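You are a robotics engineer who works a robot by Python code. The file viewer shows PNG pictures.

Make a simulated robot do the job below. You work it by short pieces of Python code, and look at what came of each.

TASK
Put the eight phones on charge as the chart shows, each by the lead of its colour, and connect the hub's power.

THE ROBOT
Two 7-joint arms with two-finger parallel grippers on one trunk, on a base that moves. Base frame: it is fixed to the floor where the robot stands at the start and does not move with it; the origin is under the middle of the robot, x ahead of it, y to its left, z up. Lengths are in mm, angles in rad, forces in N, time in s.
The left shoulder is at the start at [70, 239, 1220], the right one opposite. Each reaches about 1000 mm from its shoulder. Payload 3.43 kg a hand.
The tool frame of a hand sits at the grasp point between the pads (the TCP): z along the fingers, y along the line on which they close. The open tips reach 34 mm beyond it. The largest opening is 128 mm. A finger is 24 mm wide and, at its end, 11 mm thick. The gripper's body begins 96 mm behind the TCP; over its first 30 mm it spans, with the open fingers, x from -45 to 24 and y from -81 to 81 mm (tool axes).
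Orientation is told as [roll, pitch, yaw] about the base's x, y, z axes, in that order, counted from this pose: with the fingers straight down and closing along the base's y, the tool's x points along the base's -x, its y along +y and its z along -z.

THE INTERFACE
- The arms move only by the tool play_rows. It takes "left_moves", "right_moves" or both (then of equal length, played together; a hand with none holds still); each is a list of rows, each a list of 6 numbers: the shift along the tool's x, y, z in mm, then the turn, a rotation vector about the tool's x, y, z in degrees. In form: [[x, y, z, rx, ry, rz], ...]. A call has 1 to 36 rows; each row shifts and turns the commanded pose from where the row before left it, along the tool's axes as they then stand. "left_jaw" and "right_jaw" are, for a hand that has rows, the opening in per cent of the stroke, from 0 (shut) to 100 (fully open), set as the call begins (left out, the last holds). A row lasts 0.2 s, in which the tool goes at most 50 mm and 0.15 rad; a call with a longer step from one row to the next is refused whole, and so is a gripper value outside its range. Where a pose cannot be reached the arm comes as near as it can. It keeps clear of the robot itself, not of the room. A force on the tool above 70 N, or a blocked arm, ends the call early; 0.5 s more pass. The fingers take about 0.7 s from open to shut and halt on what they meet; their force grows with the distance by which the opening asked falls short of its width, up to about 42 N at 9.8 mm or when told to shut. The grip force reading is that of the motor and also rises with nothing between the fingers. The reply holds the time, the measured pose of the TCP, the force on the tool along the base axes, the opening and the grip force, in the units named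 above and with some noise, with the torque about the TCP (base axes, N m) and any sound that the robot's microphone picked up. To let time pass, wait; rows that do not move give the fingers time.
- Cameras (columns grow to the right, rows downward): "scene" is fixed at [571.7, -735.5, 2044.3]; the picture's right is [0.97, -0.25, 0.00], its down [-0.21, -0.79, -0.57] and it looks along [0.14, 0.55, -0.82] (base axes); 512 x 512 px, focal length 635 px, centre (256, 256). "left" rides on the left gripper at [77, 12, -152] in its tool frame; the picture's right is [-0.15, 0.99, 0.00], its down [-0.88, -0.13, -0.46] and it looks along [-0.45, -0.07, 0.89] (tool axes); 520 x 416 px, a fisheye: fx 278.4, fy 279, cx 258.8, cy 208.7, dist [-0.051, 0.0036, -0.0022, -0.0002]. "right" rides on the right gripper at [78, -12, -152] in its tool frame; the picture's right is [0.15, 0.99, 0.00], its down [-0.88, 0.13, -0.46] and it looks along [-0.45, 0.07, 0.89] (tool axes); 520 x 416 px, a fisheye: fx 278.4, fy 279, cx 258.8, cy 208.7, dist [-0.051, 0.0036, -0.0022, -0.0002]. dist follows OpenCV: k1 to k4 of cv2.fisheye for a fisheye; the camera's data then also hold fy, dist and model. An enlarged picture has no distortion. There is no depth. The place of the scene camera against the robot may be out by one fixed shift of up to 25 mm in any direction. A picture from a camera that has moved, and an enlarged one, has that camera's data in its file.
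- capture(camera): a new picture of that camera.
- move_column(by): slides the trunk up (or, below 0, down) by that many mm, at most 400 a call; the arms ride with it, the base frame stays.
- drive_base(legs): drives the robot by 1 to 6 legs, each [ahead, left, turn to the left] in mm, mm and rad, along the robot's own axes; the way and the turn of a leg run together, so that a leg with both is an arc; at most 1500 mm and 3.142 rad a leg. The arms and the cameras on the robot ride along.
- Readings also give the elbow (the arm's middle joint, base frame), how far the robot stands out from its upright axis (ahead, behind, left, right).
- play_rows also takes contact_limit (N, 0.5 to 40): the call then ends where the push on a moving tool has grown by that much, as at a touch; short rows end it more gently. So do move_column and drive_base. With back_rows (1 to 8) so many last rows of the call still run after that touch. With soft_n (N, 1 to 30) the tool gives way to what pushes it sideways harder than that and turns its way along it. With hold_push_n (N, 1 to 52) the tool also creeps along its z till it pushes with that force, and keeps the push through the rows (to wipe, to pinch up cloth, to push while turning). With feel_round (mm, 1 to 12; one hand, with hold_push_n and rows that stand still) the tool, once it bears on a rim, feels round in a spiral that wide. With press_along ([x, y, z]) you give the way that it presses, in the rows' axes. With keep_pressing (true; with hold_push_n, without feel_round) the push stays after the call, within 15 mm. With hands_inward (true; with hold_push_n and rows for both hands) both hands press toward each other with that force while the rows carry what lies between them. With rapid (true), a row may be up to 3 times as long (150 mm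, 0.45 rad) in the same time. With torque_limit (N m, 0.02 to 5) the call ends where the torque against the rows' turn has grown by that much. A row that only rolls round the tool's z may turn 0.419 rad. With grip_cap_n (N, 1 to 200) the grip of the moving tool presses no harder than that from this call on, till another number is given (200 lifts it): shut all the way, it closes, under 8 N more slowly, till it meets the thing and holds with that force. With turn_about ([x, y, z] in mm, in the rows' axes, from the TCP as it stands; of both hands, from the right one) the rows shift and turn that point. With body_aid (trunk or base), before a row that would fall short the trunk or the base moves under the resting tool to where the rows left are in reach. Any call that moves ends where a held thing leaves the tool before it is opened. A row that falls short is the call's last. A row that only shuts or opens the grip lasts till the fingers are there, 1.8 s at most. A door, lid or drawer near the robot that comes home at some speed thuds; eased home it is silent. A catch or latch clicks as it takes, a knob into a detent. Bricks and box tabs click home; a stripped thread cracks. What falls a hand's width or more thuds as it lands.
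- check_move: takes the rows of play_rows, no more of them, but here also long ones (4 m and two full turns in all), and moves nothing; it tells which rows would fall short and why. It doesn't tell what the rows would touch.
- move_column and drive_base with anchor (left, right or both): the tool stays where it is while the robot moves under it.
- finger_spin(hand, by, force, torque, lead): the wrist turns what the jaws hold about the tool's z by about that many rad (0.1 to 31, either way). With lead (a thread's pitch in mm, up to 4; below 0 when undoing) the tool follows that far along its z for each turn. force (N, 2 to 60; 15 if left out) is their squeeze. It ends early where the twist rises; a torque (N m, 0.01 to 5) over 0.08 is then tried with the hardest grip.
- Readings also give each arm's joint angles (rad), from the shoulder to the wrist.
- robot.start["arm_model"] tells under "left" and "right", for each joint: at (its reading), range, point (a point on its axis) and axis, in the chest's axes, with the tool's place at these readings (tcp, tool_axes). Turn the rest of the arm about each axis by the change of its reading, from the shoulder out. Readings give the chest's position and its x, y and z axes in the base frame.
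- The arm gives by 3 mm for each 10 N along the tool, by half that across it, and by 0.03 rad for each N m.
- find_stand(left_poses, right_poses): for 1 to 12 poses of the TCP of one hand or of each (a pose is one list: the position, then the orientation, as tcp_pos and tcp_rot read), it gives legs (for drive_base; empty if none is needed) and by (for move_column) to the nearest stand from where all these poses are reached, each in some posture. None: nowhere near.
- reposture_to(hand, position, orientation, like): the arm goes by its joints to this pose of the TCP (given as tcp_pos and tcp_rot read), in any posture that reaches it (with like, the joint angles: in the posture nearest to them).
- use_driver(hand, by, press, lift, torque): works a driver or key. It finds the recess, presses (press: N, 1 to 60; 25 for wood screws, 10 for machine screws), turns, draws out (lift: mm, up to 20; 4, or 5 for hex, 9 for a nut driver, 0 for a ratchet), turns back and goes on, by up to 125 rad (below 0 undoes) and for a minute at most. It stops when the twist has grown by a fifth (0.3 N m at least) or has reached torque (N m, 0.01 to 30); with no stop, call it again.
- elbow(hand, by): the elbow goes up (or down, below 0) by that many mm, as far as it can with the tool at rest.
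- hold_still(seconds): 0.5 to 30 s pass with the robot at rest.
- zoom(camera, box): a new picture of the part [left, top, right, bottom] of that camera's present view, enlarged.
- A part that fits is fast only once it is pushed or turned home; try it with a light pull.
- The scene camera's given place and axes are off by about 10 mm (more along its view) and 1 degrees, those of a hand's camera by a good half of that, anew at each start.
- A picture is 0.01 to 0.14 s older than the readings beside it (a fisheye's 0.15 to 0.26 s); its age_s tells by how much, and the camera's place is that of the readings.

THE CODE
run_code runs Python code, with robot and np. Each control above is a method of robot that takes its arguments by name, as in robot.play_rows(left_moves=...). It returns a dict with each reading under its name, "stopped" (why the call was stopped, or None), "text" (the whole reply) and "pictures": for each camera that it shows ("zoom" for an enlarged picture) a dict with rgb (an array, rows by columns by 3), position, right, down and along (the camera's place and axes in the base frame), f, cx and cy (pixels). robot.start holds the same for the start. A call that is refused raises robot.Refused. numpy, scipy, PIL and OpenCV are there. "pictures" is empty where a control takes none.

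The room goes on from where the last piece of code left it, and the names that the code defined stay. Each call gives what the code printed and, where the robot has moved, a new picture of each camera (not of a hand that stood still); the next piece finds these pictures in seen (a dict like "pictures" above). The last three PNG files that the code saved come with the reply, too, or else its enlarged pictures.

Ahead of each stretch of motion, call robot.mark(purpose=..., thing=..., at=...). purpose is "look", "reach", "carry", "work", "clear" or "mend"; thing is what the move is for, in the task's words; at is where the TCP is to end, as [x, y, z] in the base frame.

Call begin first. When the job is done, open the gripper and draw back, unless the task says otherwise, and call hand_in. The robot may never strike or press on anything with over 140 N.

Request:
begin()

```text
The code runs in /workdir/runs/start0.
time_s: 0.0
left_tcp_pos: [650.1, 320.3, 1247.7]
left_tcp_rot: [0.0, -0.001, 0.003]
left_force: [-0.1, -0.2, 1.0]
left_moment: [0.02, -0.03, -0.02]
left_finger_gap: 128.0
left_grip_force: 0.1
left_joint angles: [1.955, 0.714, -1.475, 1.361, -1.347, 1.962, -2.435]
left_elbow: [390.5, 495.9, 1351.8]
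right_tcp_pos: [462.2, -243.1, 1175.9]
right_tcp_rot: [0.0, 0.004, 0.0]
right_force: [-0.8, 0.5, 0.4]
right_moment: [0.02, 0.01, -0.01]
right_finger_gap: 127.8
right_grip_force: 0.1
right_joint angles: [1.651, 0.824, -1.061, 2.138, -1.196, 2.009, -1.728]
right_elbow: [378.8, -533.4, 1261.3]
trunk travel left (down, up): [-700.0, 240.0]
robot x, y, heading: [1.9, -2.3, -0.004]
stands out: [707.0, 299.0, 572.0, 616.0]
chest position: [5.6, 0.0, 1219.8]
chest axes: [[1.0, 0.0, -0.0041], [0.0, 1.0, 0.0], [0.0041, 0.0, 1.0]]
at 0 s; pictures: scene, right, left
```

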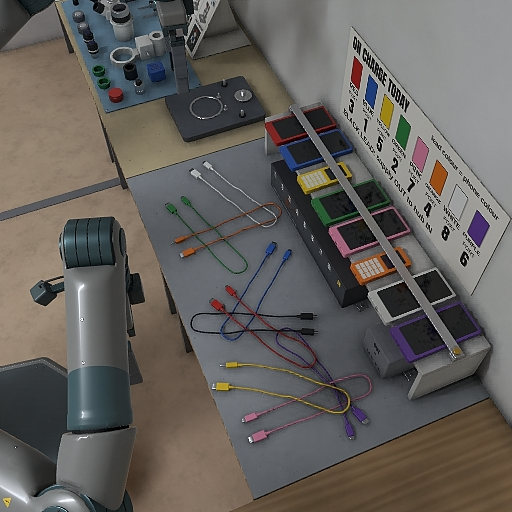

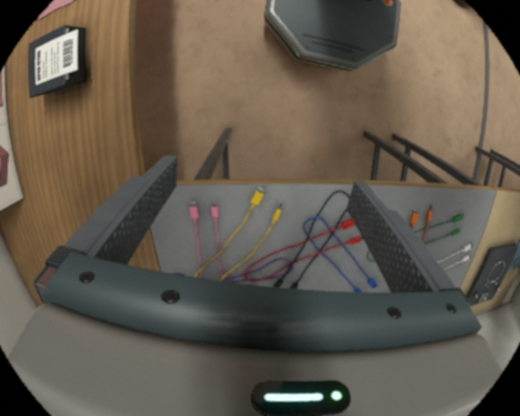

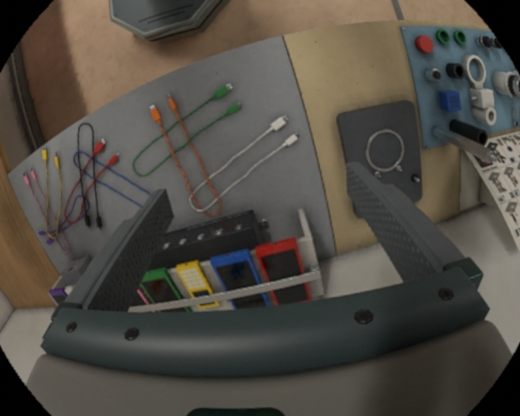

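```python
import numpy as np, cv2, json
from PIL import Image
print(robot.start.keys())
for k,v in robot.start.items():
    if k not in('pictures','text'): print(k, v)
for c,p in robot.start['pictures'].items():
    print(c, {k:v for k,v in p.items() if k!='rgb'})
def save(p,name):
    Image.fromarray(p['rgb'] if isinstance(p,dict) else p).save(name)
z1=robot.zoom(camera='scene',box=[330,20,512,300]); save(z1['pictures']['zoom'],'z1.png')
z2=robot.zoom(camera='scene',box=[250,90,420,260]); save(z2['pictures']['zoom'],'z2.png')
z3=robot.zoom(camera='scene',box=[320,240,500,420]); save(z3['pictures']['zoom'],'z3.png')
print(z1['text']); print({k:v for k,v in z1['pictures']['zoom'].items() if k!='rgb'}, z1['pictures']['zoom']['rgb'].shape)
```

```text
dict_keys(['stopped', 'text', 'time_s', 'left_tcp_pos', 'left_tcp_rot', 'left_force', 'left_moment', 'left_finger_gap', 'left_grip_force', 'left_joint angles', 'left_elbow', 'right_tcp_pos', 'right_tcp_rot', 'right_force', 'right_moment', 'right_finger_gap', 'right_grip_force', 'right_joint angles', 'right_elbow', 'trunk travel left (down, up)', 'robot x, y, heading', 'stands out', 'chest position', 'chest axes', 'pictures', 'arm_model'])
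stopped None
time_s 0.0
left_tcp_pos [650.1, 320.3, 1247.7]
left_tcp_rot [0.0, -0.001, 0.003]
left_force [-0.1, -0.2, 1.0]
left_moment [0.02, -0.03, -0.02]
left_finger_gap 128.0
left_grip_force 0.1
left_joint angles [1.955, 0.714, -1.475, 1.361, -1.347, 1.962, -2.435]
left_elbow [390.5, 495.9, 1351.8]
right_tcp_pos [462.2, -243.1, 1175.9]
right_tcp_rot [0.0, 0.004, 0.0]
right_force [-0.8, 0.5, 0.4]
right_moment [0.02, 0.01, -0.01]
right_finger_gap 127.8
right_grip_force 0.1
right_joint angles [1.651, 0.824, -1.061, 2.138, -1.196, 2.009, -1.728]
right_elbow [378.8, -533.4, 1261.3]
trunk travel left (down, up) [-700.0, 240.0]
robot x, y, heading [1.9, -2.3, -0.004]
stands out [707.0, 299.0, 572.0, 616.0]
chest position [5.6, 0.0, 1219.8]
chest axes [[1.0, 0.0, -0.0041], [0.0, 1.0, 0.0], [0.0041, 0.0, 1.0]]
arm_model {'left': {'at': [1.95407, 0.71436, -1.47533, 1.36083, -1.3467, 1.96192, -2.43508], 'range': [[-1.15192, 2.96706], [-0.40143, 2.56563], [-2.56563, 2.56563], [0.03491, 2.51327], [-2.86234, 2.86234], [-2.00713, 2.00713], [-3.00197, 3.00197]], 'point': [[64.9, 163.2, 0.6], [64.9, 239.4, 0.6], [154.8, 323.6, 37.3], [383.1, 495.5, 133.8], [477.1, 457.0, 182.3], [637.6, 319.9, 270.8], [638.1, 319.9, 215.8]], 'axis': [[0.0, -1.0, 0.0], [-0.3778, 0.0, 0.9259], [-0.6995, -0.6552, -0.2854], [0.4338, -0.0719, -0.8981], [-0.7012, 0.599, -0.3867], [0.648, 0.7616, 0.0047], [-0.0074, 0.0002, 1.0]], 'slides': [False, False, False, False, False, False, False], 'tcp': [639.4, 319.9, 34.8], 'tool_axes': [[-1.0, -0.0014, -0.0074], [-0.0014, 1.0, -0.0002], [0.0074, -0.0002, -1.0]]}, 'right': {'at': [1.65073, 0.82327, -1.06046, 2.13785, -1.19538, 2.00887, -1.72857], 'range': [[-1.15192, 2.96706], [-0.40143, 2.56563], [-2.56563, 2.56563], [0.03491, 2.51327], [-2.86234, 2.86234], [-2.00713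, 2.00713], [-3.00197, 3.00197]], 'point': [[64.9, -163.3, 0.6], [64.9, -239.5, 0.6], [152.0, -333.7, 8.0], [374.6, -534.3, 42.7], [418.8, -447.8, 99.6], [450.6, -243.1, 196.9], [451.0, -243.1, 141.9]], 'axis': [[0.0, -1.0, 0.0], [0.084, 0.0, -0.9965], [0.6775, -0.7333, 0.0571], [-0.4303, -0.3322, 0.8394], [0.1393, 0.8943, 0.4253], [-0.9875, 0.1572, -0.0072], [0.0073, 0.0001, -1.0]], 'slides': [False, False, False, False, False, False, False], 'tcp': [452.4, -243.0, -39.1], 'tool_axes': [[-1.0, 0.0002, -0.0073], [0.0002, 1.0, 0.0001], [0.0073, 0.0001, -1.0]]}}
scene {'position': array([ 571.7, -735.5, 2044.3]), 'right': array([ 0.9682, -0.2503,  0.    ]), 'down': array([-0.2052, -0.7935, -0.5729]), 'along': array([ 0.1434,  0.5547, -0.8196]), 'f': 634.8, 'cx': 256.0, 'cy': 256.0, 'age_s': 0.081}
right {'position': array([ 384.8, -253.7, 1327.2]), 'right': array([-1.457e-01,  9.894e-01,  5.000e-04]), 'down': array([0.8811, 0.1296, 0.4547]), 'along': array([ 0.4498,  0.0667, -0.8907]), 'f': 278.4, 'cx': 258.8, 'cy': 208.7, 'fy': 279.0, 'dist': array([-0.051 ,  0.0036, -0.0022, -0.0002]), 'model': 'fisheye', 'age_s': 0.221}
left {'position': array([ 571.7,  331.4, 1400.5]), 'right': array([1.455e-01, 9.893e-01, 4.000e-04]), 'down': array([ 0.8811, -0.1298,  0.4548]), 'along': array([ 0.4499, -0.0659, -0.8906]), 'f': 278.4, 'cx': 258.8, 'cy': 208.7, 'fy': 279.0, 'dist': array([-0.051 ,  0.0036, -0.0022, -0.0002]), 'model': 'fisheye', 'age_s': 0.174}
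1.83 times; it has an f, cx and cy of its own
{'position': array([ 571.7, -735.5, 2044.3]), 'right': array([ 0.9682, -0.2503,  0.    ]), 'down': array([-0.2052, -0.7935, -0.5729]), 'along': array([ 0.1434,  0.5547, -0.8196]), 'f': 1160.7, 'cx': 43.9, 'cy': 431.5, 'age_s': 0.081} (512, 512, 3)
at 0 s; pictures: z1.png, z2.png, z3.png
```

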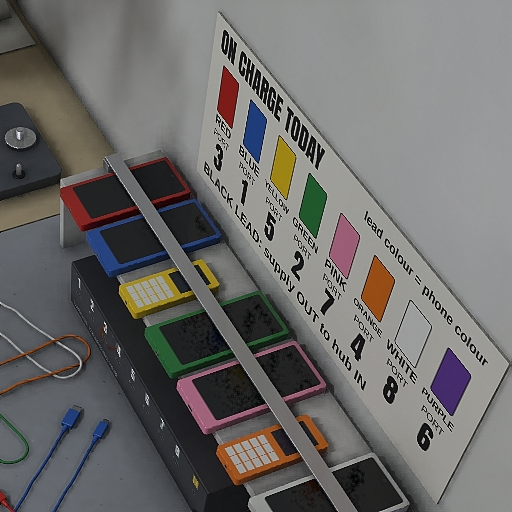

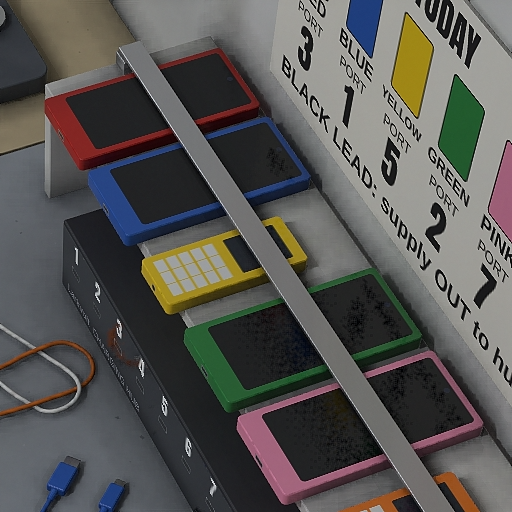

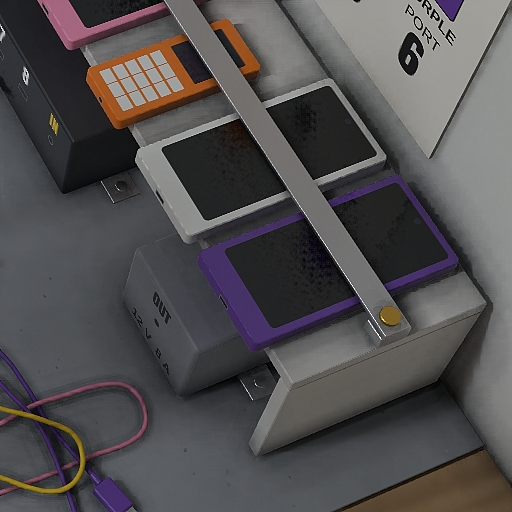

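```python
def zoom(cam,box,name):
    z=robot.zoom(camera=cam,box=box); p=z['pictures']['zoom']; save(p,name); return p
pa=zoom('scene',[155,145,295,285],'z1.png')
pb=zoom('scene',[185,235,325,375],'z2.png')
pc=zoom('scene',[205,290,385,470],'z3.png')
```

```text
at 0 s; pictures: z1.png, z2.png, z3.png
```

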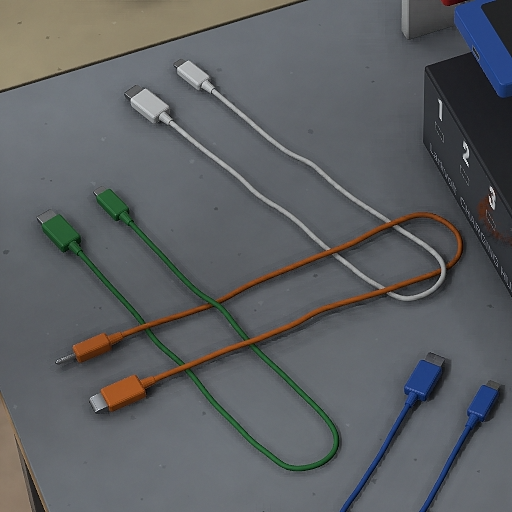

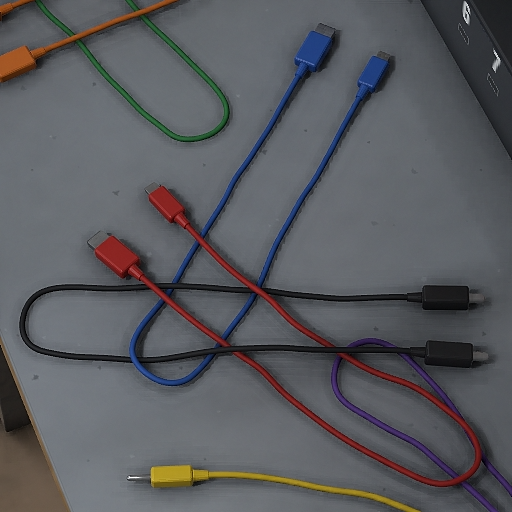

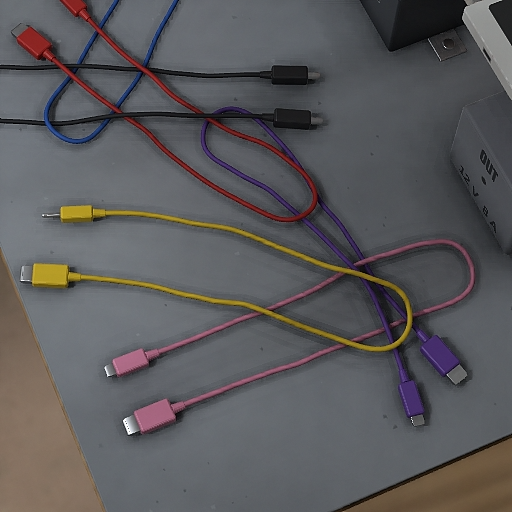

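```python
def mosaic(ps,name,cols=2):
    ims=[p['rgb'] if isinstance(p,dict) else p for p in ps]
    h=max(i.shape[0] for i in ims); w=max(i.shape[1] for i in ims)
    rows=(len(ims)+cols-1)//cols
    M=np.zeros((rows*h,cols*w,3),np.uint8)
    for k,i in enumerate(ims):
        M[(k//cols)*h:(k//cols)*h+i.shape[0],(k%cols)*w:(k%cols)*w+i.shape[1]]=i
    save(M,name)
def zz(cam,cx,cy,s):
    return robot.zoom(camera=cam,box=[cx-s/2,cy-s/2,cx+s/2,cy+s/2])['pictures']['zoom']
P={}
P['white']=zz('scene',202,170,50); P['green']=zz('scene',180,205,50); P['orange']=zz('scene',185,247,50); P['blue']=zz('scene',280,252,50)
P['red']=zz('scene',224,297,50);P['black']=zz('scene',305,323,50);P['yellow']=zz('scene',226,376,50);P['pink']=zz('scene',255,428,50);P['purple']=zz('scene',355,424,50)
mosaic([P[k] for k in ['white','green','orange','blue']],'m1.png')
mosaic([P[k] for k in ['red','black','yellow','pink']],'m2.png')
mosaic([P['purple'],zz('scene',290,205,70),zz('scene',325,265,70),zz('scene',385,350,70)],'m3.png')
```

```text
at 0 s; pictures: m1.png, m2.png, m3.png
```

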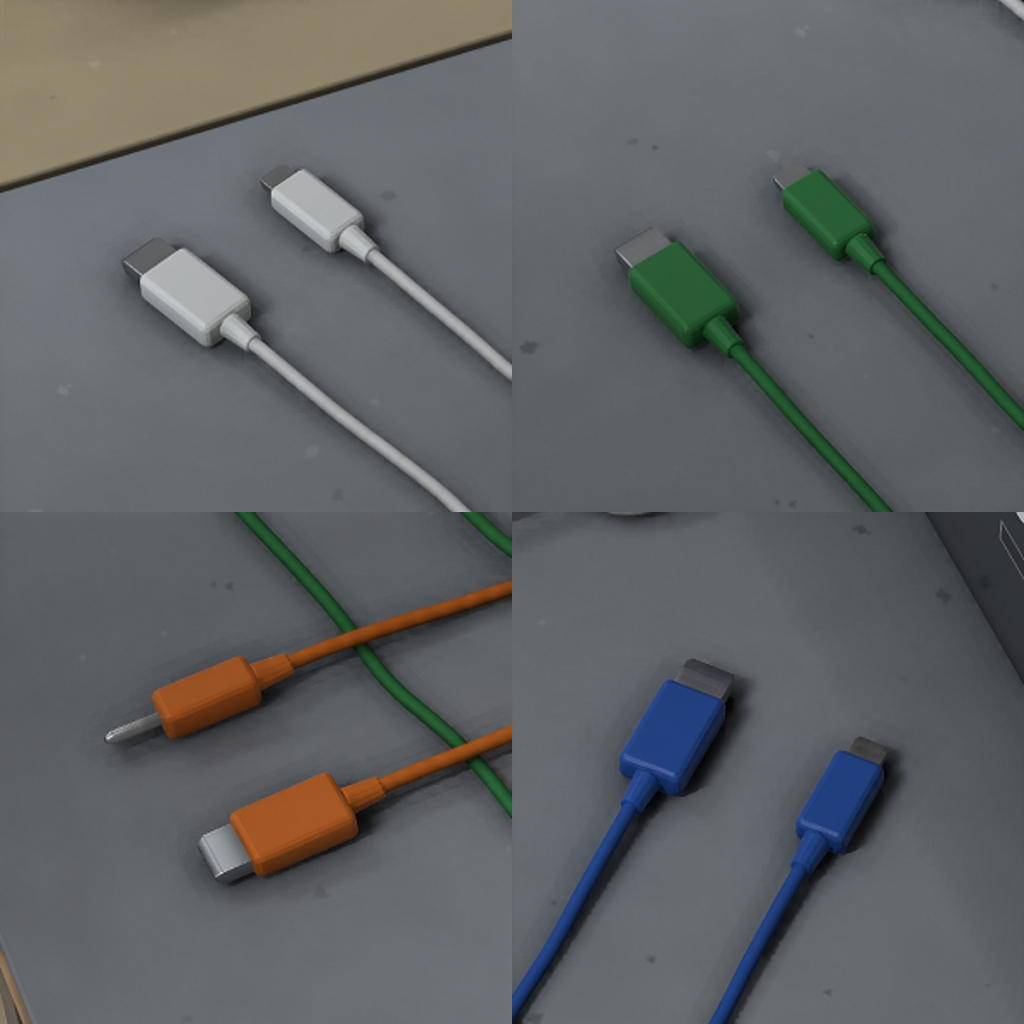

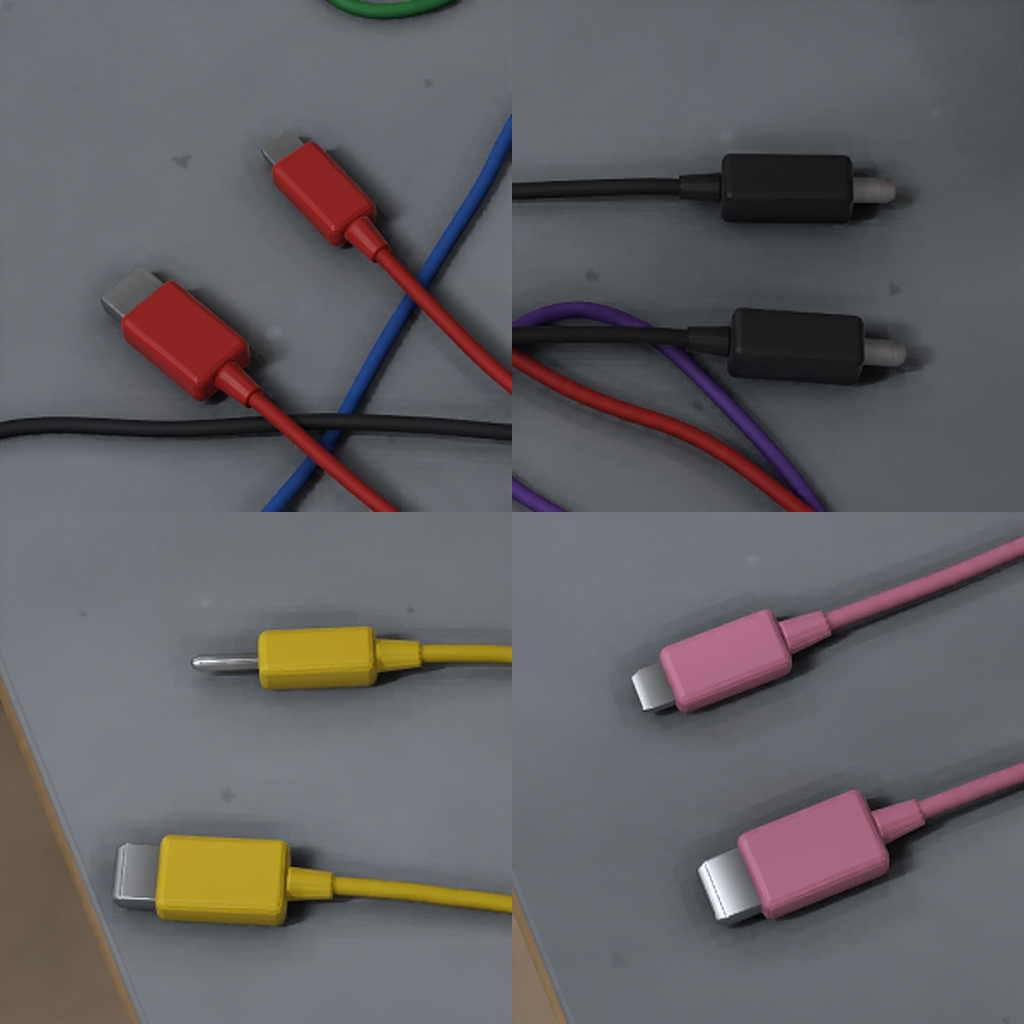

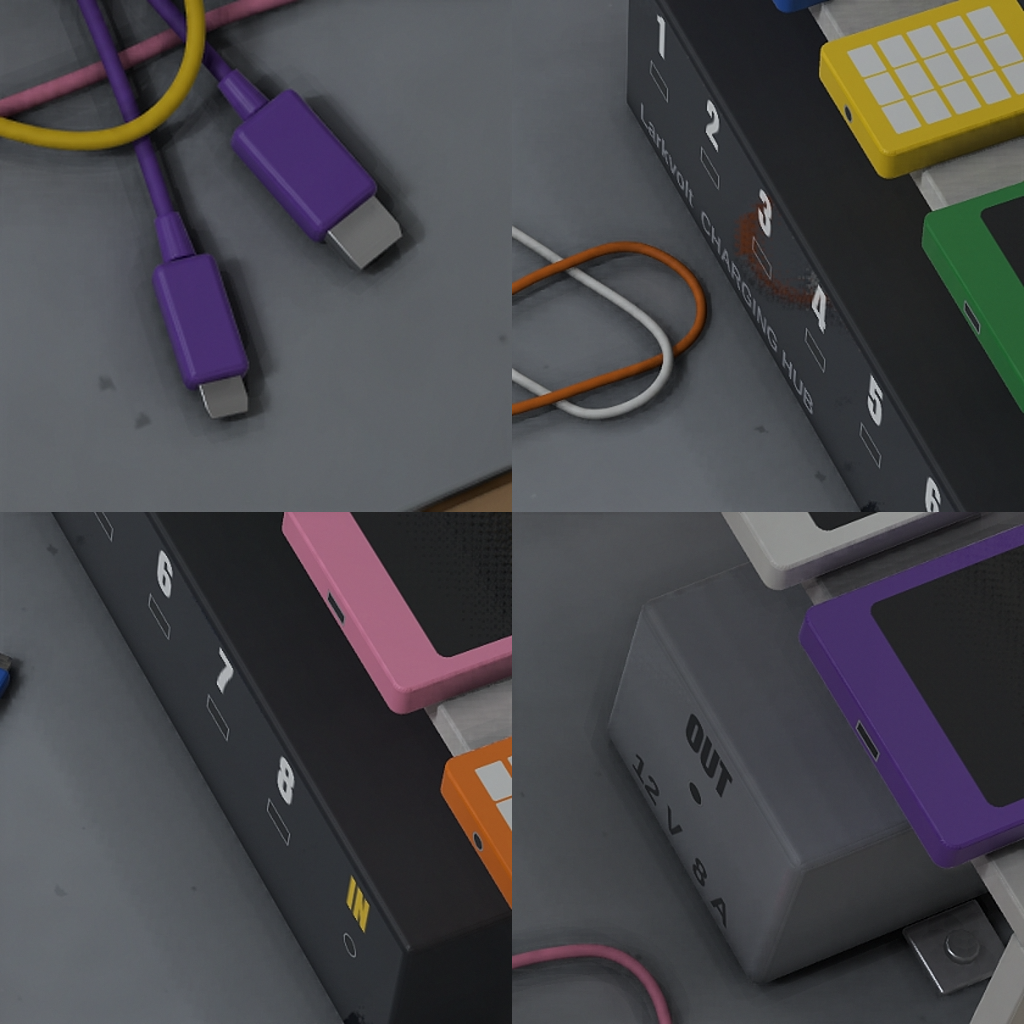

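```python
L1=zoom('left',[140,190,340,320],'z1.png')
L2=zoom('left',[130,70,310,230],'z2.png')
R1=zoom('right',[170,170,390,310],'z3.png')
for p in (L1,L2,R1): print({k:v for k,v in p.items() if k!='rgb'},p['rgb'].shape)
```

```text
{'position': array([ 571.7,  331.4, 1400.5]), 'right': array([1.455e-01, 9.893e-01, 4.000e-04]), 'down': array([ 0.8811, -0.1298,  0.4548]), 'along': array([ 0.4499, -0.0659, -0.8906]), 'f': 636.9, 'cx': 314.3, 'cy': 135.8, 'age_s': 0.174} (520, 520, 3)
{'position': array([ 571.7,  331.4, 1400.5]), 'right': array([1.455e-01, 9.893e-01, 4.000e-04]), 'down': array([ 0.8811, -0.1298,  0.4548]), 'along': array([ 0.4499, -0.0659, -0.8906]), 'f': 670.0, 'cx': 381.1, 'cy': 436.6, 'age_s': 0.174} (520, 520, 3)
{'position': array([ 384.8, -253.7, 1327.2]), 'right': array([-1.457e-01,  9.894e-01,  5.000e-04]), 'down': array([0.8811, 0.1296, 0.4547]), 'along': array([ 0.4498,  0.0667, -0.8907]), 'f': 577.7, 'cx': 202.7, 'cy': 181.9, 'age_s': 0.221} (520, 520, 3)
at 0 s; pictures: z1.png, z2.png, z3.png
```

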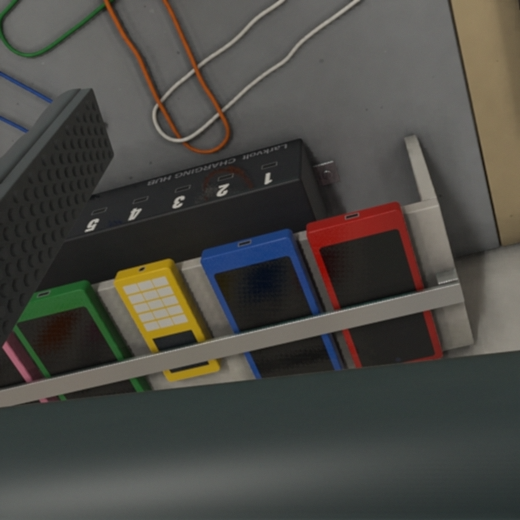

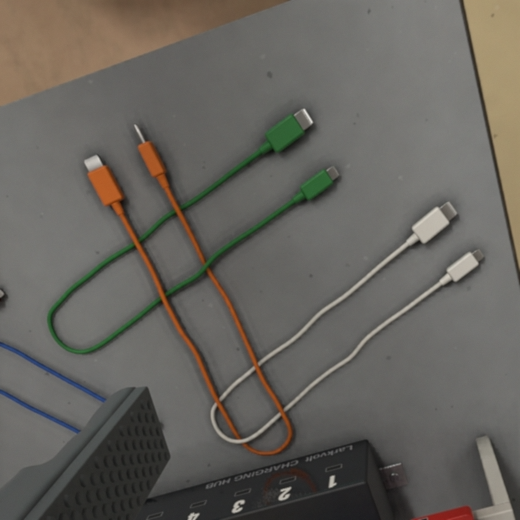

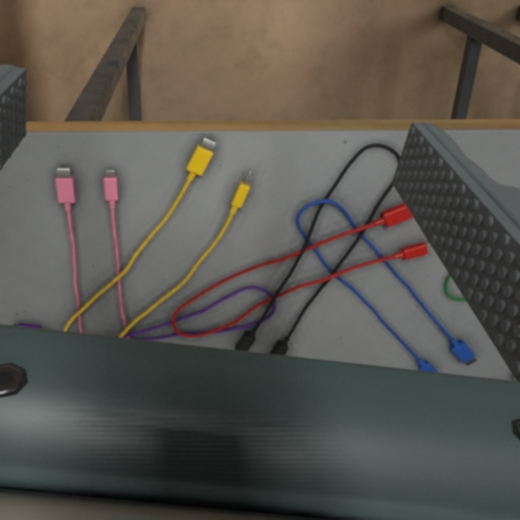

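```python
from scipy.spatial.transform import Rotation as Rot
from scipy.optimize import least_squares
def camR(p):
    R=np.stack([p['right'],p['down'],p['along']],1).astype(float)
    U,_,Vt=np.linalg.svd(R); return U@Vt
def ray_cam(p,u,v):
    if p.get('model')=='fisheye':
        K=np.array([[p['f'],0,p['cx']],[0,p['fy'],p['cy']],[0,0,1.]])
        q=cv2.fisheye.undistortPoints(np.array([[[u,v]]],float),K,np.array(p['dist'],float))[0,0]
        d=np.array([q[0],q[1],1.])
    else:
        d=np.array([(u-p['cx'])/p['f'],(v-p['cy'])/p.get('fy',p['f']),1.])
    return d/np.linalg.norm(d)
def ray(p,u,v): return np.array(p['position'],float), camR(p)@ray_cam(p,u,v)
def onz(p,u,v,z):
    o,d=ray(p,u,v); return o+d*(z-o[2])/d[2]
def tri(obs):
    A=np.zeros((3,3));b=np.zeros(3);rs=[]
    for p,u,v in obs:
        o,d=ray(p,u,v);M=np.eye(3)-np.outer(d,d);A+=M;b+=M@o;rs.append((o,M))
    X=np.linalg.solve(A,b); return X,[round(float(np.linalg.norm(M@(X-o))),1) for o,M in rs]
np.set_printoptions(precision=2,suppress=True,linewidth=160)
print('whiteA',tri([(P['white'],195,290),(L2,431,225)]))
print('whiteC',tri([(P['white'],317,205),(L2,462,266)]))
print('greenA',tri([(P['green'],682-512,287),(L2,285,133)]))
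print('greenC',tri([(P['green'],826-512,208),(L2,317,184)]))
print('orA',tri([(P['orange'],293,818-512),(L2,105,185)]))
print('orC',tri([(P['orange'],206,690-512),(L2,152,159)]))
print('pinkA',tri([(P['pink'],813-512,850-512),(R1,66,190)]))
print('pinkC',tri([(P['pink'],726-512,655-512),(R1,111,188)]))
print('yelA',tri([(P['yellow'],224,872-512),(R1,200,160)]))
print('blueA',tri([(P['blue'],673-512,730-512),(R1,462,350)]))
H1=zz('scene',290,205,70)
print('port1',tri([(H1,658-512,80),(L1,268,165)]))
print('port5',tri([(H1,871-512,445),(L1,99,211)]))
print('yellowphone',tri([(H1,849-512,113),(L1,142,269)]))
print('greenphone',tri([(H1,972-512,317),(L1,43,293)]))
```

```text
whiteA (array([684.19, 358.9 , 844.53]), [14.2, 14.2])
whiteC (array([720.7 , 381.5 , 840.81]), [13.5, 13.5])
greenA (array([602.24, 257.04, 854.88]), [15.7, 15.7])
greenC (array([640.53, 273.98, 851.26]), [15.1, 15.1])
orA (array([617.19, 114.9 , 860.21]), [15.4, 15.4])
orC (array([604.82, 155.51, 859.7 ]), [15.5, 15.5])
pinkA (array([ 674.12, -339.19,  831.34]), [12.5, 12.5])
pinkC (array([ 668.46, -296.17,  825.48]), [12.5, 12.5])
yelA (array([ 630.8 , -212.79,  811.99]), [11.8, 11.8])
blueA (array([829.93, 124.43, 798.91]), [3.3, 3.3])
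port1 (array([866.15, 247.71, 884.62]), [8.9, 8.9])
port5 (array([887.89,  79.49, 892.67]), [8.8, 8.8])
yellowphone (array([895.75, 140.64, 978.72]), [7.3, 7.3])
greenphone (array([905.78,  52.56, 983.02]), [7.8, 7.8])
at 0 s; pictures: 023_zoom.png
```

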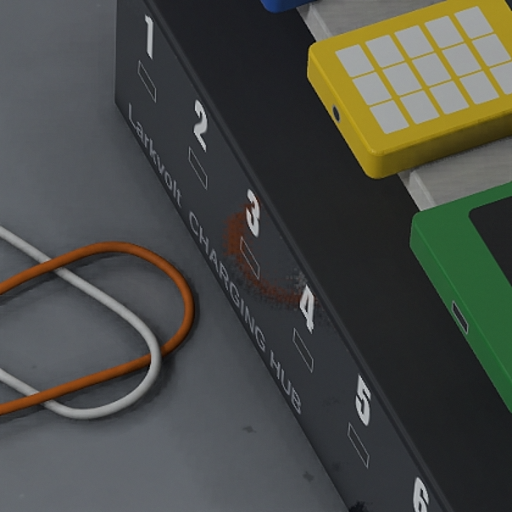

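```python
import time
t=time.time()
for i in range(4):
    r=robot.capture(camera='left'); p=r['pictures']['left']
    print(r.keys() if i==0 else '', p['position'],np.round(p['along']*1000,1),np.round(p['right']*1000,1))
print(r['text'], time.time()-t)
r=robot.hold_still(seconds=0.5); print(r['text'])
a=[zz('left',283,130,50),zz('left',228,100,50),zz('left',163,105,50),zz('left',108,152,50)]
mosaic(a,'m1.png')
b=[zz('right',204,212,50),zz('right',268,205,50),zz('right',350,232,50),zz('right',365,280,50)]
mosaic(b,'m2.png')
c=[zz('left',240,240,60),zz('left',185,255,60),zz('left',93,220,60),zz('left',45,170,60)]
mosaic(c,'m3.png')
```

```text
dict_keys(['stopped', 'text', 'taken', 'pictures']) [ 571.7  331.4 1400.5] [ 449.9  -65.9 -890.6] [145.5 989.3   0.4]
 [ 571.7  331.4 1400.5] [ 449.9  -65.9 -890.6] [145.5 989.3   0.4]
 [ 571.7  331.4 1400.5] [ 449.9  -65.9 -890.6] [145.5 989.3   0.4]
 [ 571.7  331.4 1400.5] [ 449.9  -65.9 -890.6] [145.5 989.3   0.4]
taken 3.898153066635132
time_s: 0.5
left_tcp_pos: [650.6, 320.7, 1247.9]
left_tcp_rot: [0.0, 0.001, 0.003]
left_force: [0.2, 0.4, -0.3]
left_mean force: [0.39, 0.31, -0.33]
left_moment: [0.0, 0.0, -0.03]
left_finger_gap: 128.0
left_grip_force: 0.1
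left_joint angles: [1.955, 0.714, -1.475, 1.358, -1.347, 1.963, -2.438]
left_elbow: [387.8, 495.1, 1353.2]
right_tcp_pos: [462.6, -242.9, 1175.9]
right_tcp_rot: [0.0, 0.004, 0.0]
right_force: [-0.1, -0.1, 0.7]
right_mean force: [-0.07, -0.2, 0.21]
right_moment: [0.0, -0.01, 0.04]
right_finger_gap: 127.8
right_grip_force: 0.1
right_joint angles: [1.651, 0.822, -1.061, 2.136, -1.196, 2.009, -1.73]
right_elbow: [378.8, -533.4, 1261.3]
trunk travel left (down, up): [-700.0, 240.0]
robot x, y, heading: [1.9, -2.3, -0.004]
stands out: [708.0, 299.0, 572.0, 615.0]
chest position: [5.6, 0.0, 1219.8]
chest axes: [[1.0, 0.0, -0.0042], [0.0, 1.0, -0.0001], [0.0042, 0.0001, 1.0]]
at 1 s; pictures: scene, m1.png, m2.png, m3.png
```

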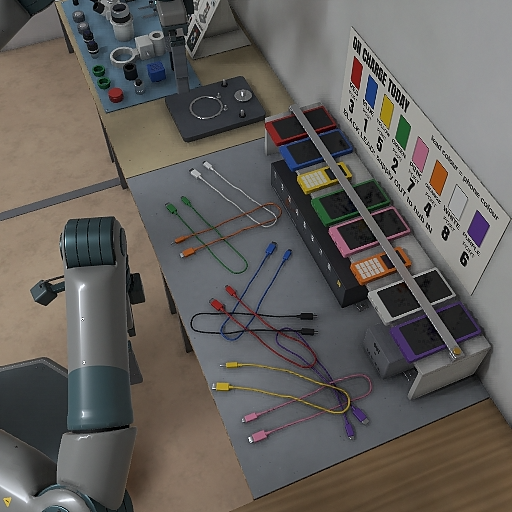

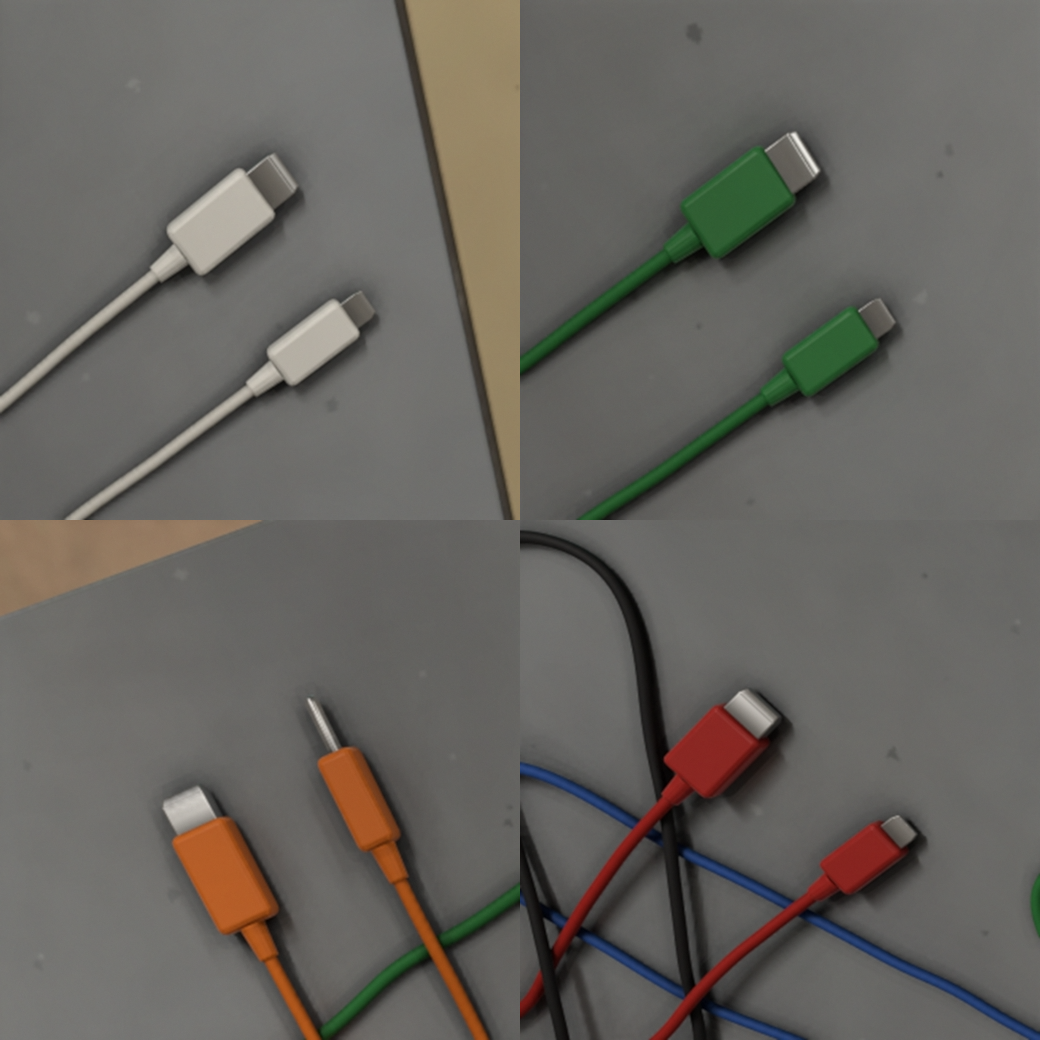

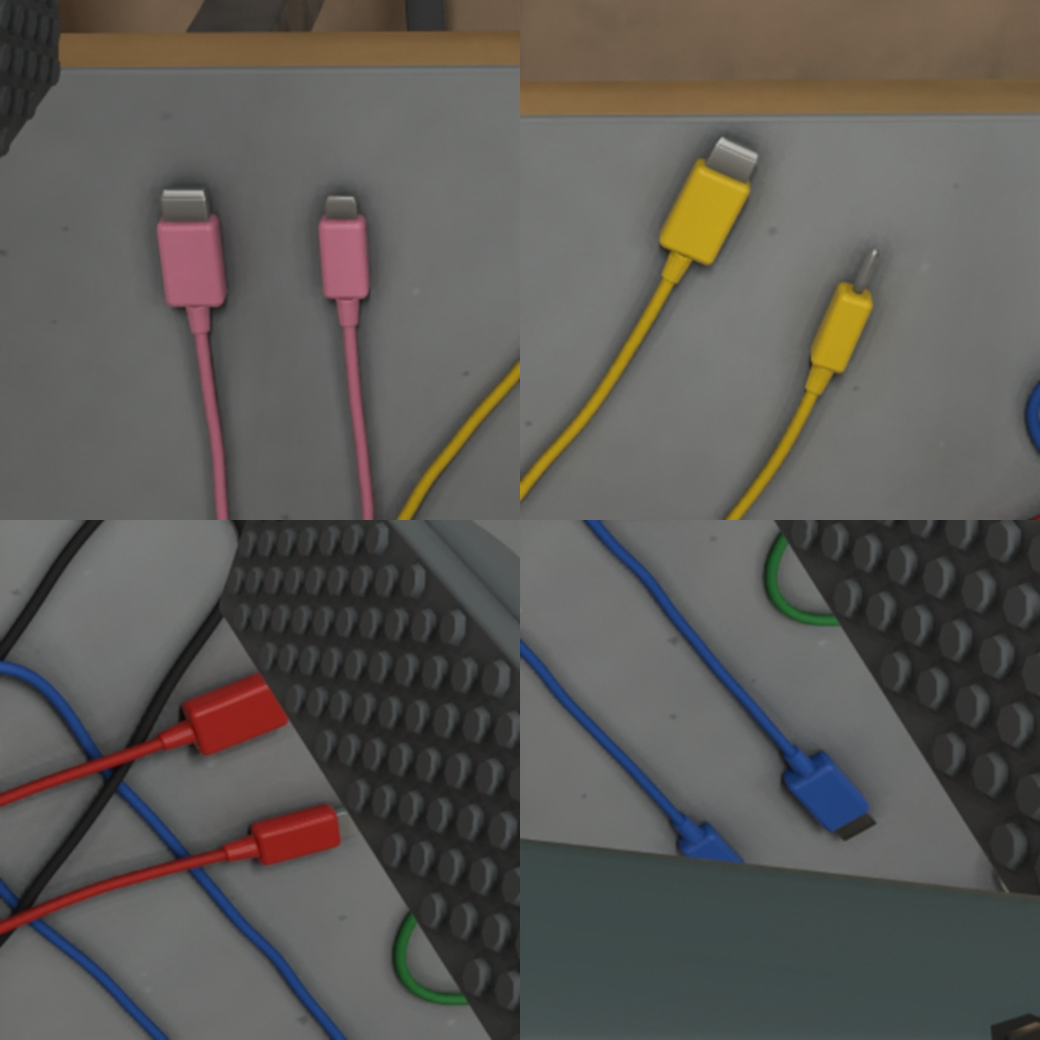

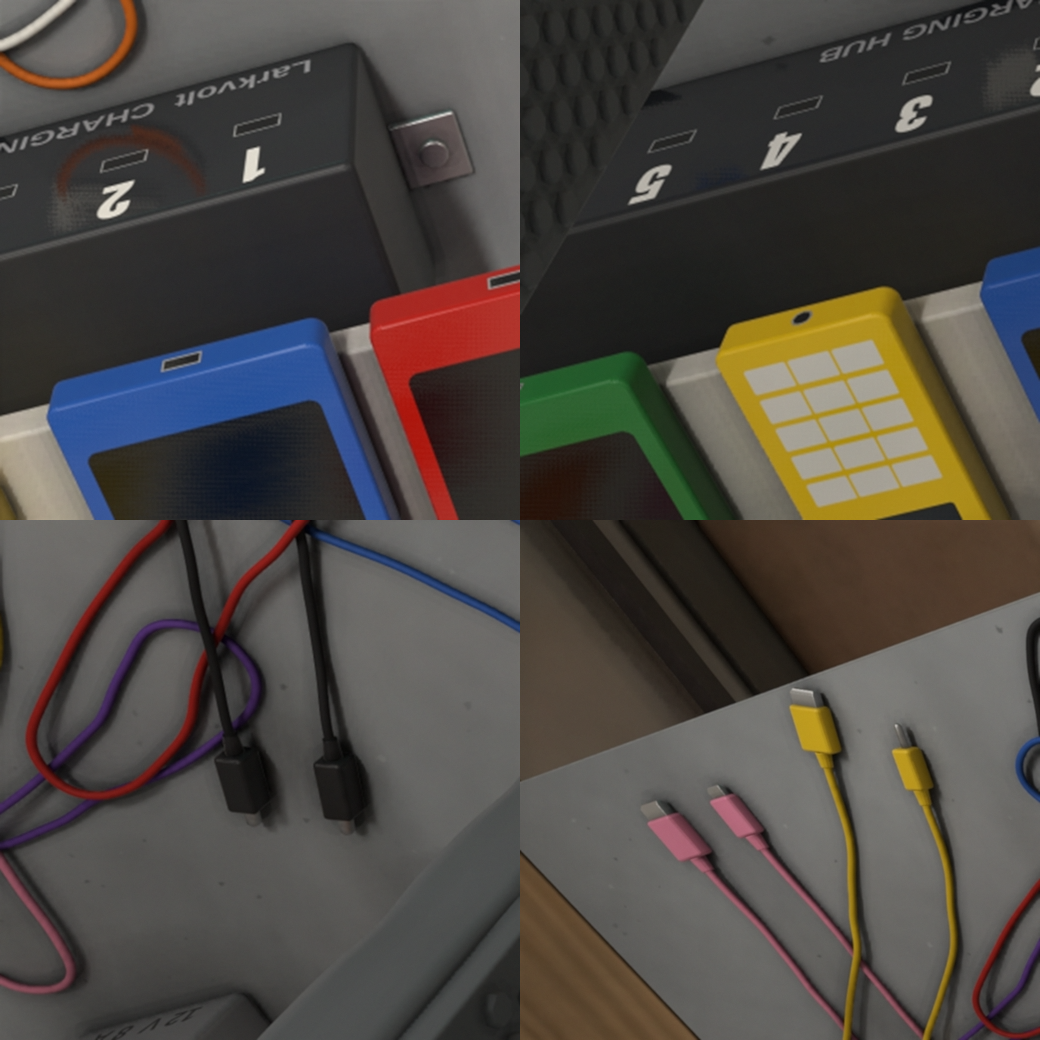

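```python
print(a[0]['position'],a[0]['along'],b[0]['position'])
for k in P: P[k]['cam']='scene'
H1['cam']='scene'
for p in a+c+[L1,L2]: p['cam']='left'
for p in b+[R1]: p['cam']='right'
OBS={}  # name -> list of (pic,u,v)
def ob(n,*l): OBS.setdefault(n,[]).extend(l)
ob('m1',(P['white'],390,195),(a[0],332,404))
ob('m2',(P['white'],66,389),(a[0],133,85))
ob('m3',(P['green'],17,347),(a[1],174,32))
ob('m4',(P['green'],260,154),(a[1],400,297))
ob('m5',(P['green'],118,141),(a[1],428,150))
ob('m6',(P['green'],143,147),(a[1],420,174))
ob('m7',(P['red'],180,161),(a[3],372,233))
ob('m8',(P['red'],429,83),(a[3],465,413),(b[2],341,397))
ob('m9',(P['yellow'],227,283),(b[1],253,231),(c[3],345,230))
ob('m10',(P['yellow'],207,90),(b[1],405,268))
ob('m11',(P['yellow'],82,102),(b[1],436,186))
ob('m12',(P['yellow'],409,97),(b[1],383,408))
ob('m13',(P['pink'],241,47),(b[0],414,291))
ob('m14',(P['pink'],106,447),(b[0],165,116))
ob('m15',(P['black'],79,274),(c[2],284,167))
ob('m16',(P['blue'],138,447),(b[3],153,196))
ob('m17',(P['blue'],315,480),(b[3],63,276))
ob('m18',(H1,249,428),(c[1],249,40))
ob('h1',(H1,146,80),(c[0],257,125)); ob('h2',(H1,198,168),(c[0],124,160)); ob('h3',(H1,250,257),(c[1],406,73))
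ob('h4',(H1,303,350),(c[1],278,107)); ob('h5',(H1,359,445),(c[1],152,141)); ob('p_yellow',(H1,336,113),(c[1],282,317))
CAL={k:np.zeros(6) for k in('scene','left','right')}
def pose(p,cal=None):
    x=(cal or CAL)[p['cam']]; R=camR(p)
    return np.array(p['position'],float)+R@x[:3], R@Rot.from_rotvec(x[3:]).as_matrix()
def ray(p,u,v,cal=None):
    o,R=pose(p,cal); return o,R@ray_cam(p,u,v)
def proj(p,X,cal=None):
    o,R=pose(p,cal); q=(np.atleast_2d(X)-o)@R
    if p.get('model')=='fisheye':
        r=np.hypot(q[:,0],q[:,1]); th=np.arctan2(r,q[:,2]); k=p['dist']
        td=th*(1+k[0]*th**2+k[1]*th**4+k[2]*th**6+k[3]*th**8); s=td/np.maximum(r,1e-9)
        uv=np.stack([p['f']*q[:,0]*s+p['cx'],p['fy']*q[:,1]*s+p['cy']],1)
    else: uv=np.stack([p['f']*q[:,0]/q[:,2]+p['cx'],p['f']*q[:,1]/q[:,2]+p['cy']],1)
    return uv[0] if np.ndim(X)==1 else uv
PTS={}; ZT=835.
def BA(verbose=True):
    global ZT
    names=[n for n in OBS if len(OBS[n])>=2]
    X0=[PTS.get(n,None) if n in PTS else tri(OBS[n])[0] for n in names]
    x0=np.concatenate([CAL['scene'],CAL['left'],CAL['right'],[ZT],np.ravel(X0)])
    pre=[(i,p['cam'],np.array(p['position'],float),camR(p),ray_cam(p,u,v)) for i,n in enumerate(names) for p,u,v in OBS[n]]
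    I=np.array([q[0] for q in pre]);C=np.array([['scene','left','right'].index(q[1]) for q in pre]);O=np.array([q[2] for q in pre]);RR=np.array([q[3] for q in pre]);D=np.array([q[4] for q in pre])
    ism=np.array([n[0]=='m' for n in names])
    def err(x):
        cal=x[:18].reshape(3,6);X=x[19:].reshape(-1,3)
        dR=Rot.from_rotvec(cal[:,3:]).as_matrix()
        o=O+np.einsum('nij,nj->ni',RR,cal[C,:3]); d=np.einsum('nij,njk,nk->ni',RR,dR[C],D)
        w=X[I]-o; dist=np.linalg.norm(w,axis=1)
        return np.cross(d,w),dist
    def f(x):
        e,dist=err(x); cal=x[:18].reshape(3,6);X=x[19:].reshape(-1,3)
        sig=np.where(C==0,0.35,0.15+dist*0.0006)
        return np.concatenate([(e/sig[:,None]).ravel(),cal[0,:3]/15,cal[0,3:]/0.015,cal[1:,:3].ravel()/4,cal[1:,3:].ravel()/0.008,(X[ism,2]-x[18])/0.1])
    s=least_squares(f,x0,loss='soft_l1',f_scale=2,x_scale='jac')
    x=s.x
    for j,k in enumerate(('scene','left','right')): CAL[k]=x[6*j:6*j+6].copy()
    ZT=x[18]
    for i,n in enumerate(names): PTS[n]=x[19+3*i:22+3*i].copy()
    e,_=err(x); e=np.linalg.norm(e,axis=1)
    cov=np.linalg.pinv(s.jac.T@s.jac); sd=np.sqrt(np.diag(cov))
    if verbose:
        for j,k in enumerate(('scene','left','right')): print(k,CAL[k][:3],np.degrees(CAL[k][3:]),'sd',sd[6*j:6*j+3],np.degrees(sd[6*j+3:6*j+6]))
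        print('ZT',ZT,sd[18],'rms',np.sqrt((e**2).mean()),'bad',[(names[I[k]],pre[k][1],round(e[k],1)) for k in np.where(e>0.9)[0]])
BA()
for n in PTS:
    if n[0]!='m': print(n,PTS[n])
```

```text
[ 574.1  331.1 1400.9] [ 0.45 -0.07 -0.89] [ 385.6 -254.4 1328.2]
scene [0.76 5.83 0.1 ] [ 0.29 -1.83  0.6 ] sd [7.97 5.74 9.48] [0.18 0.32 0.29]
left [-3.04 -3.05  1.67] [ 1.32 -0.79 -0.07] sd [4.19 3.82 3.1 ] [0.41 0.33 0.28]
right [ 2.66  4.16 -1.5 ] [0.12 0.23 0.07] sd [3.78 4.03 3.12] [0.3  0.3  0.28]
ZT 875.7081944960578 6.184233003920888 rms 2.9502998318531057 bad [('m7', 'left', np.float64(1.4)), ('m8', 'left', np.float64(2.1)), ('m9', 'left', np.float64(7.2)), ('m12', 'scene', np.float64(8.7)), ('m12', 'right', np.float64(4.6)), ('m15', 'left', np.float64(1.4)), ('m18', 'scene', np.float64(1.9)), ('m18', 'left', np.float64(16.5))]
h1 [824.42 243.6  911.51]
h2 [830.85 203.42 910.68]
h3 [836.83 163.15 910.99]
h4 [842.69 122.91 910.75]
h5 [848.85  82.59 910.81]
p_yellow [856.9  142.7  995.28]
at 1 s; pictures: none, as the robot has not moved
```

```python
OBS['m9']=OBS['m9'][:2]; del OBS['m12']; del OBS['m18']; PTS.clear()
BA()
for n in PTS:
    if n[0]!='m': print(n,PTS[n])
def scene_tiles(x0=120,x1=500,y0=90,y1=500,s=100,ov=6):
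    T=[]
    for y in np.arange(y0,y1,s-ov):
        for x in np.arange(x0,x1,s-ov):
            x=min(x,512-s);y=min(y,512-s)
            p=robot.zoom(camera='scene',box=[float(x),float(y),float(x+s),float(y+s)])['pictures']['zoom'];p['cam']='scene';T.append(p)
    return T
def ortho(pics,z,xr=(540,900),yr=(-460,460),res=0.7,grid=50,fill=None):
    # picture up = +x, right = -y
    xs=np.arange(xr[1],xr[0],-res); ys=np.arange(yr[1],yr[0],-res)
    Y,X=np.meshgrid(ys,xs); W=np.stack([X.ravel(),Y.ravel(),np.full(X.size,z)],1)
    out=np.zeros(X.shape+(3,),np.uint8)
    for p in pics:
        uv=proj(p,W).astype(np.float32); u=uv[:,0].reshape(X.shape); v=uv[:,1].reshape(X.shape)
        h,w=p['rgb'].shape[:2]; m=(u>=1)&(u<w-2)&(v>=1)&(v<h-2)
        if m.any(): out[m]=cv2.remap(np.ascontiguousarray(p['rgb']),u-0.5,v-0.5,cv2.INTER_LINEAR)[m]
    if grid:
        for gx in np.arange(np.ceil(xr[0]/grid)*grid,xr[1],grid):
            r=int(round((xr[1]-gx)/res)); cv2.line(out,(0,r),(12,r),(255,255,0),1); cv2.putText(out,'%d'%gx,(14,r+4),0,0.4,(255,255,0),1)
            for gy in np.arange(np.ceil(yr[0]/grid)*grid,yr[1],grid):
                cv2.drawMarker(out,(int(round((yr[1]-gy)/res)),r),(255,255,0),cv2.MARKER_CROSS,5,1)
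        for gy in np.arange(np.ceil(yr[0]/grid)*grid,yr[1],grid):
            cc=int(round((yr[1]-gy)/res)); cv2.putText(out,'%d'%gy,(cc-12,out.shape[0]-4),0,0.4,(255,255,0),1)
    return out
T0=scene_tiles()
save(ortho(T0,ZT+3,xr=(500,960),res=0.6),'o.png')
```

```text
scene [-18.14   2.48 -25.41] [ 0.14 -0.57 -0.07] sd [ 7.91  5.3  10.21] [0.16 0.3  0.27]
left [-0.98 -2.52  1.27] [0.46 0.08 0.09] sd [3.92 3.67 3.05] [0.33 0.28 0.28]
right [0.92 3.69 0.38] [-0.18  0.06  0.13] sd [3.7  3.89 3.04] [0.29 0.28 0.28]
ZT 862.0152939987324 6.183761339534767 rms 0.13837486133038956 bad []
h1 [839.71 250.89 903.77]
h2 [846.25 209.94 903.08]
h3 [852.33 168.94 903.48]
h4 [858.32 128.01 903.21]
h5 [864.66  87.02 903.2 ]
p_yellow [870.46 147.84 991.44]
at 1 s; pictures: o.png
```

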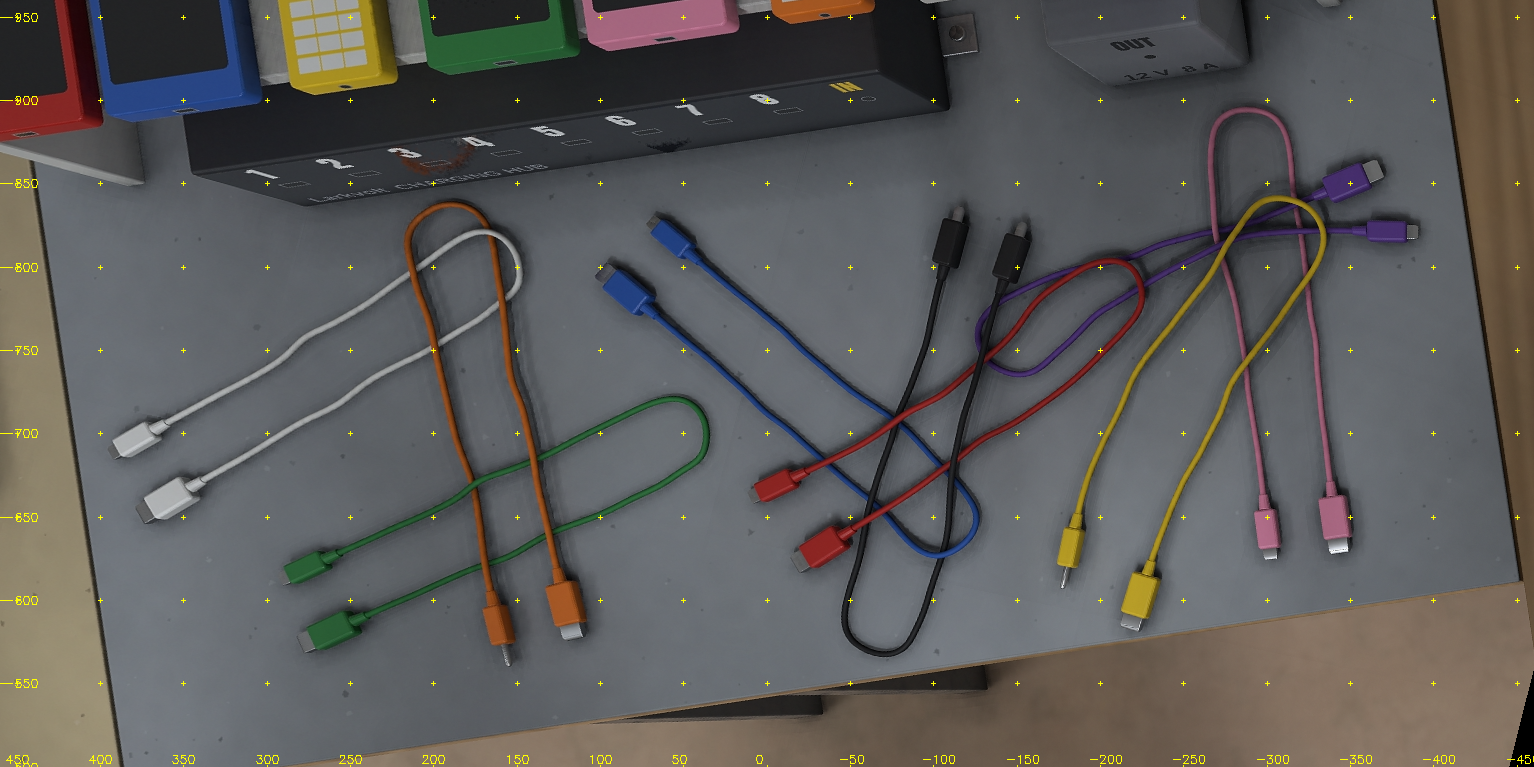

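```python
save(ortho(T0,ZT+3,xr=(600,850),yr=(100,260),res=0.3,grid=0),'o1.png')
save(ortho(T0,ZT+3,xr=(610,860),yr=(-350,-20),res=0.27,grid=0),'o2.png')
```

```text
at 1 s; pictures: o1.png, o2.png
```

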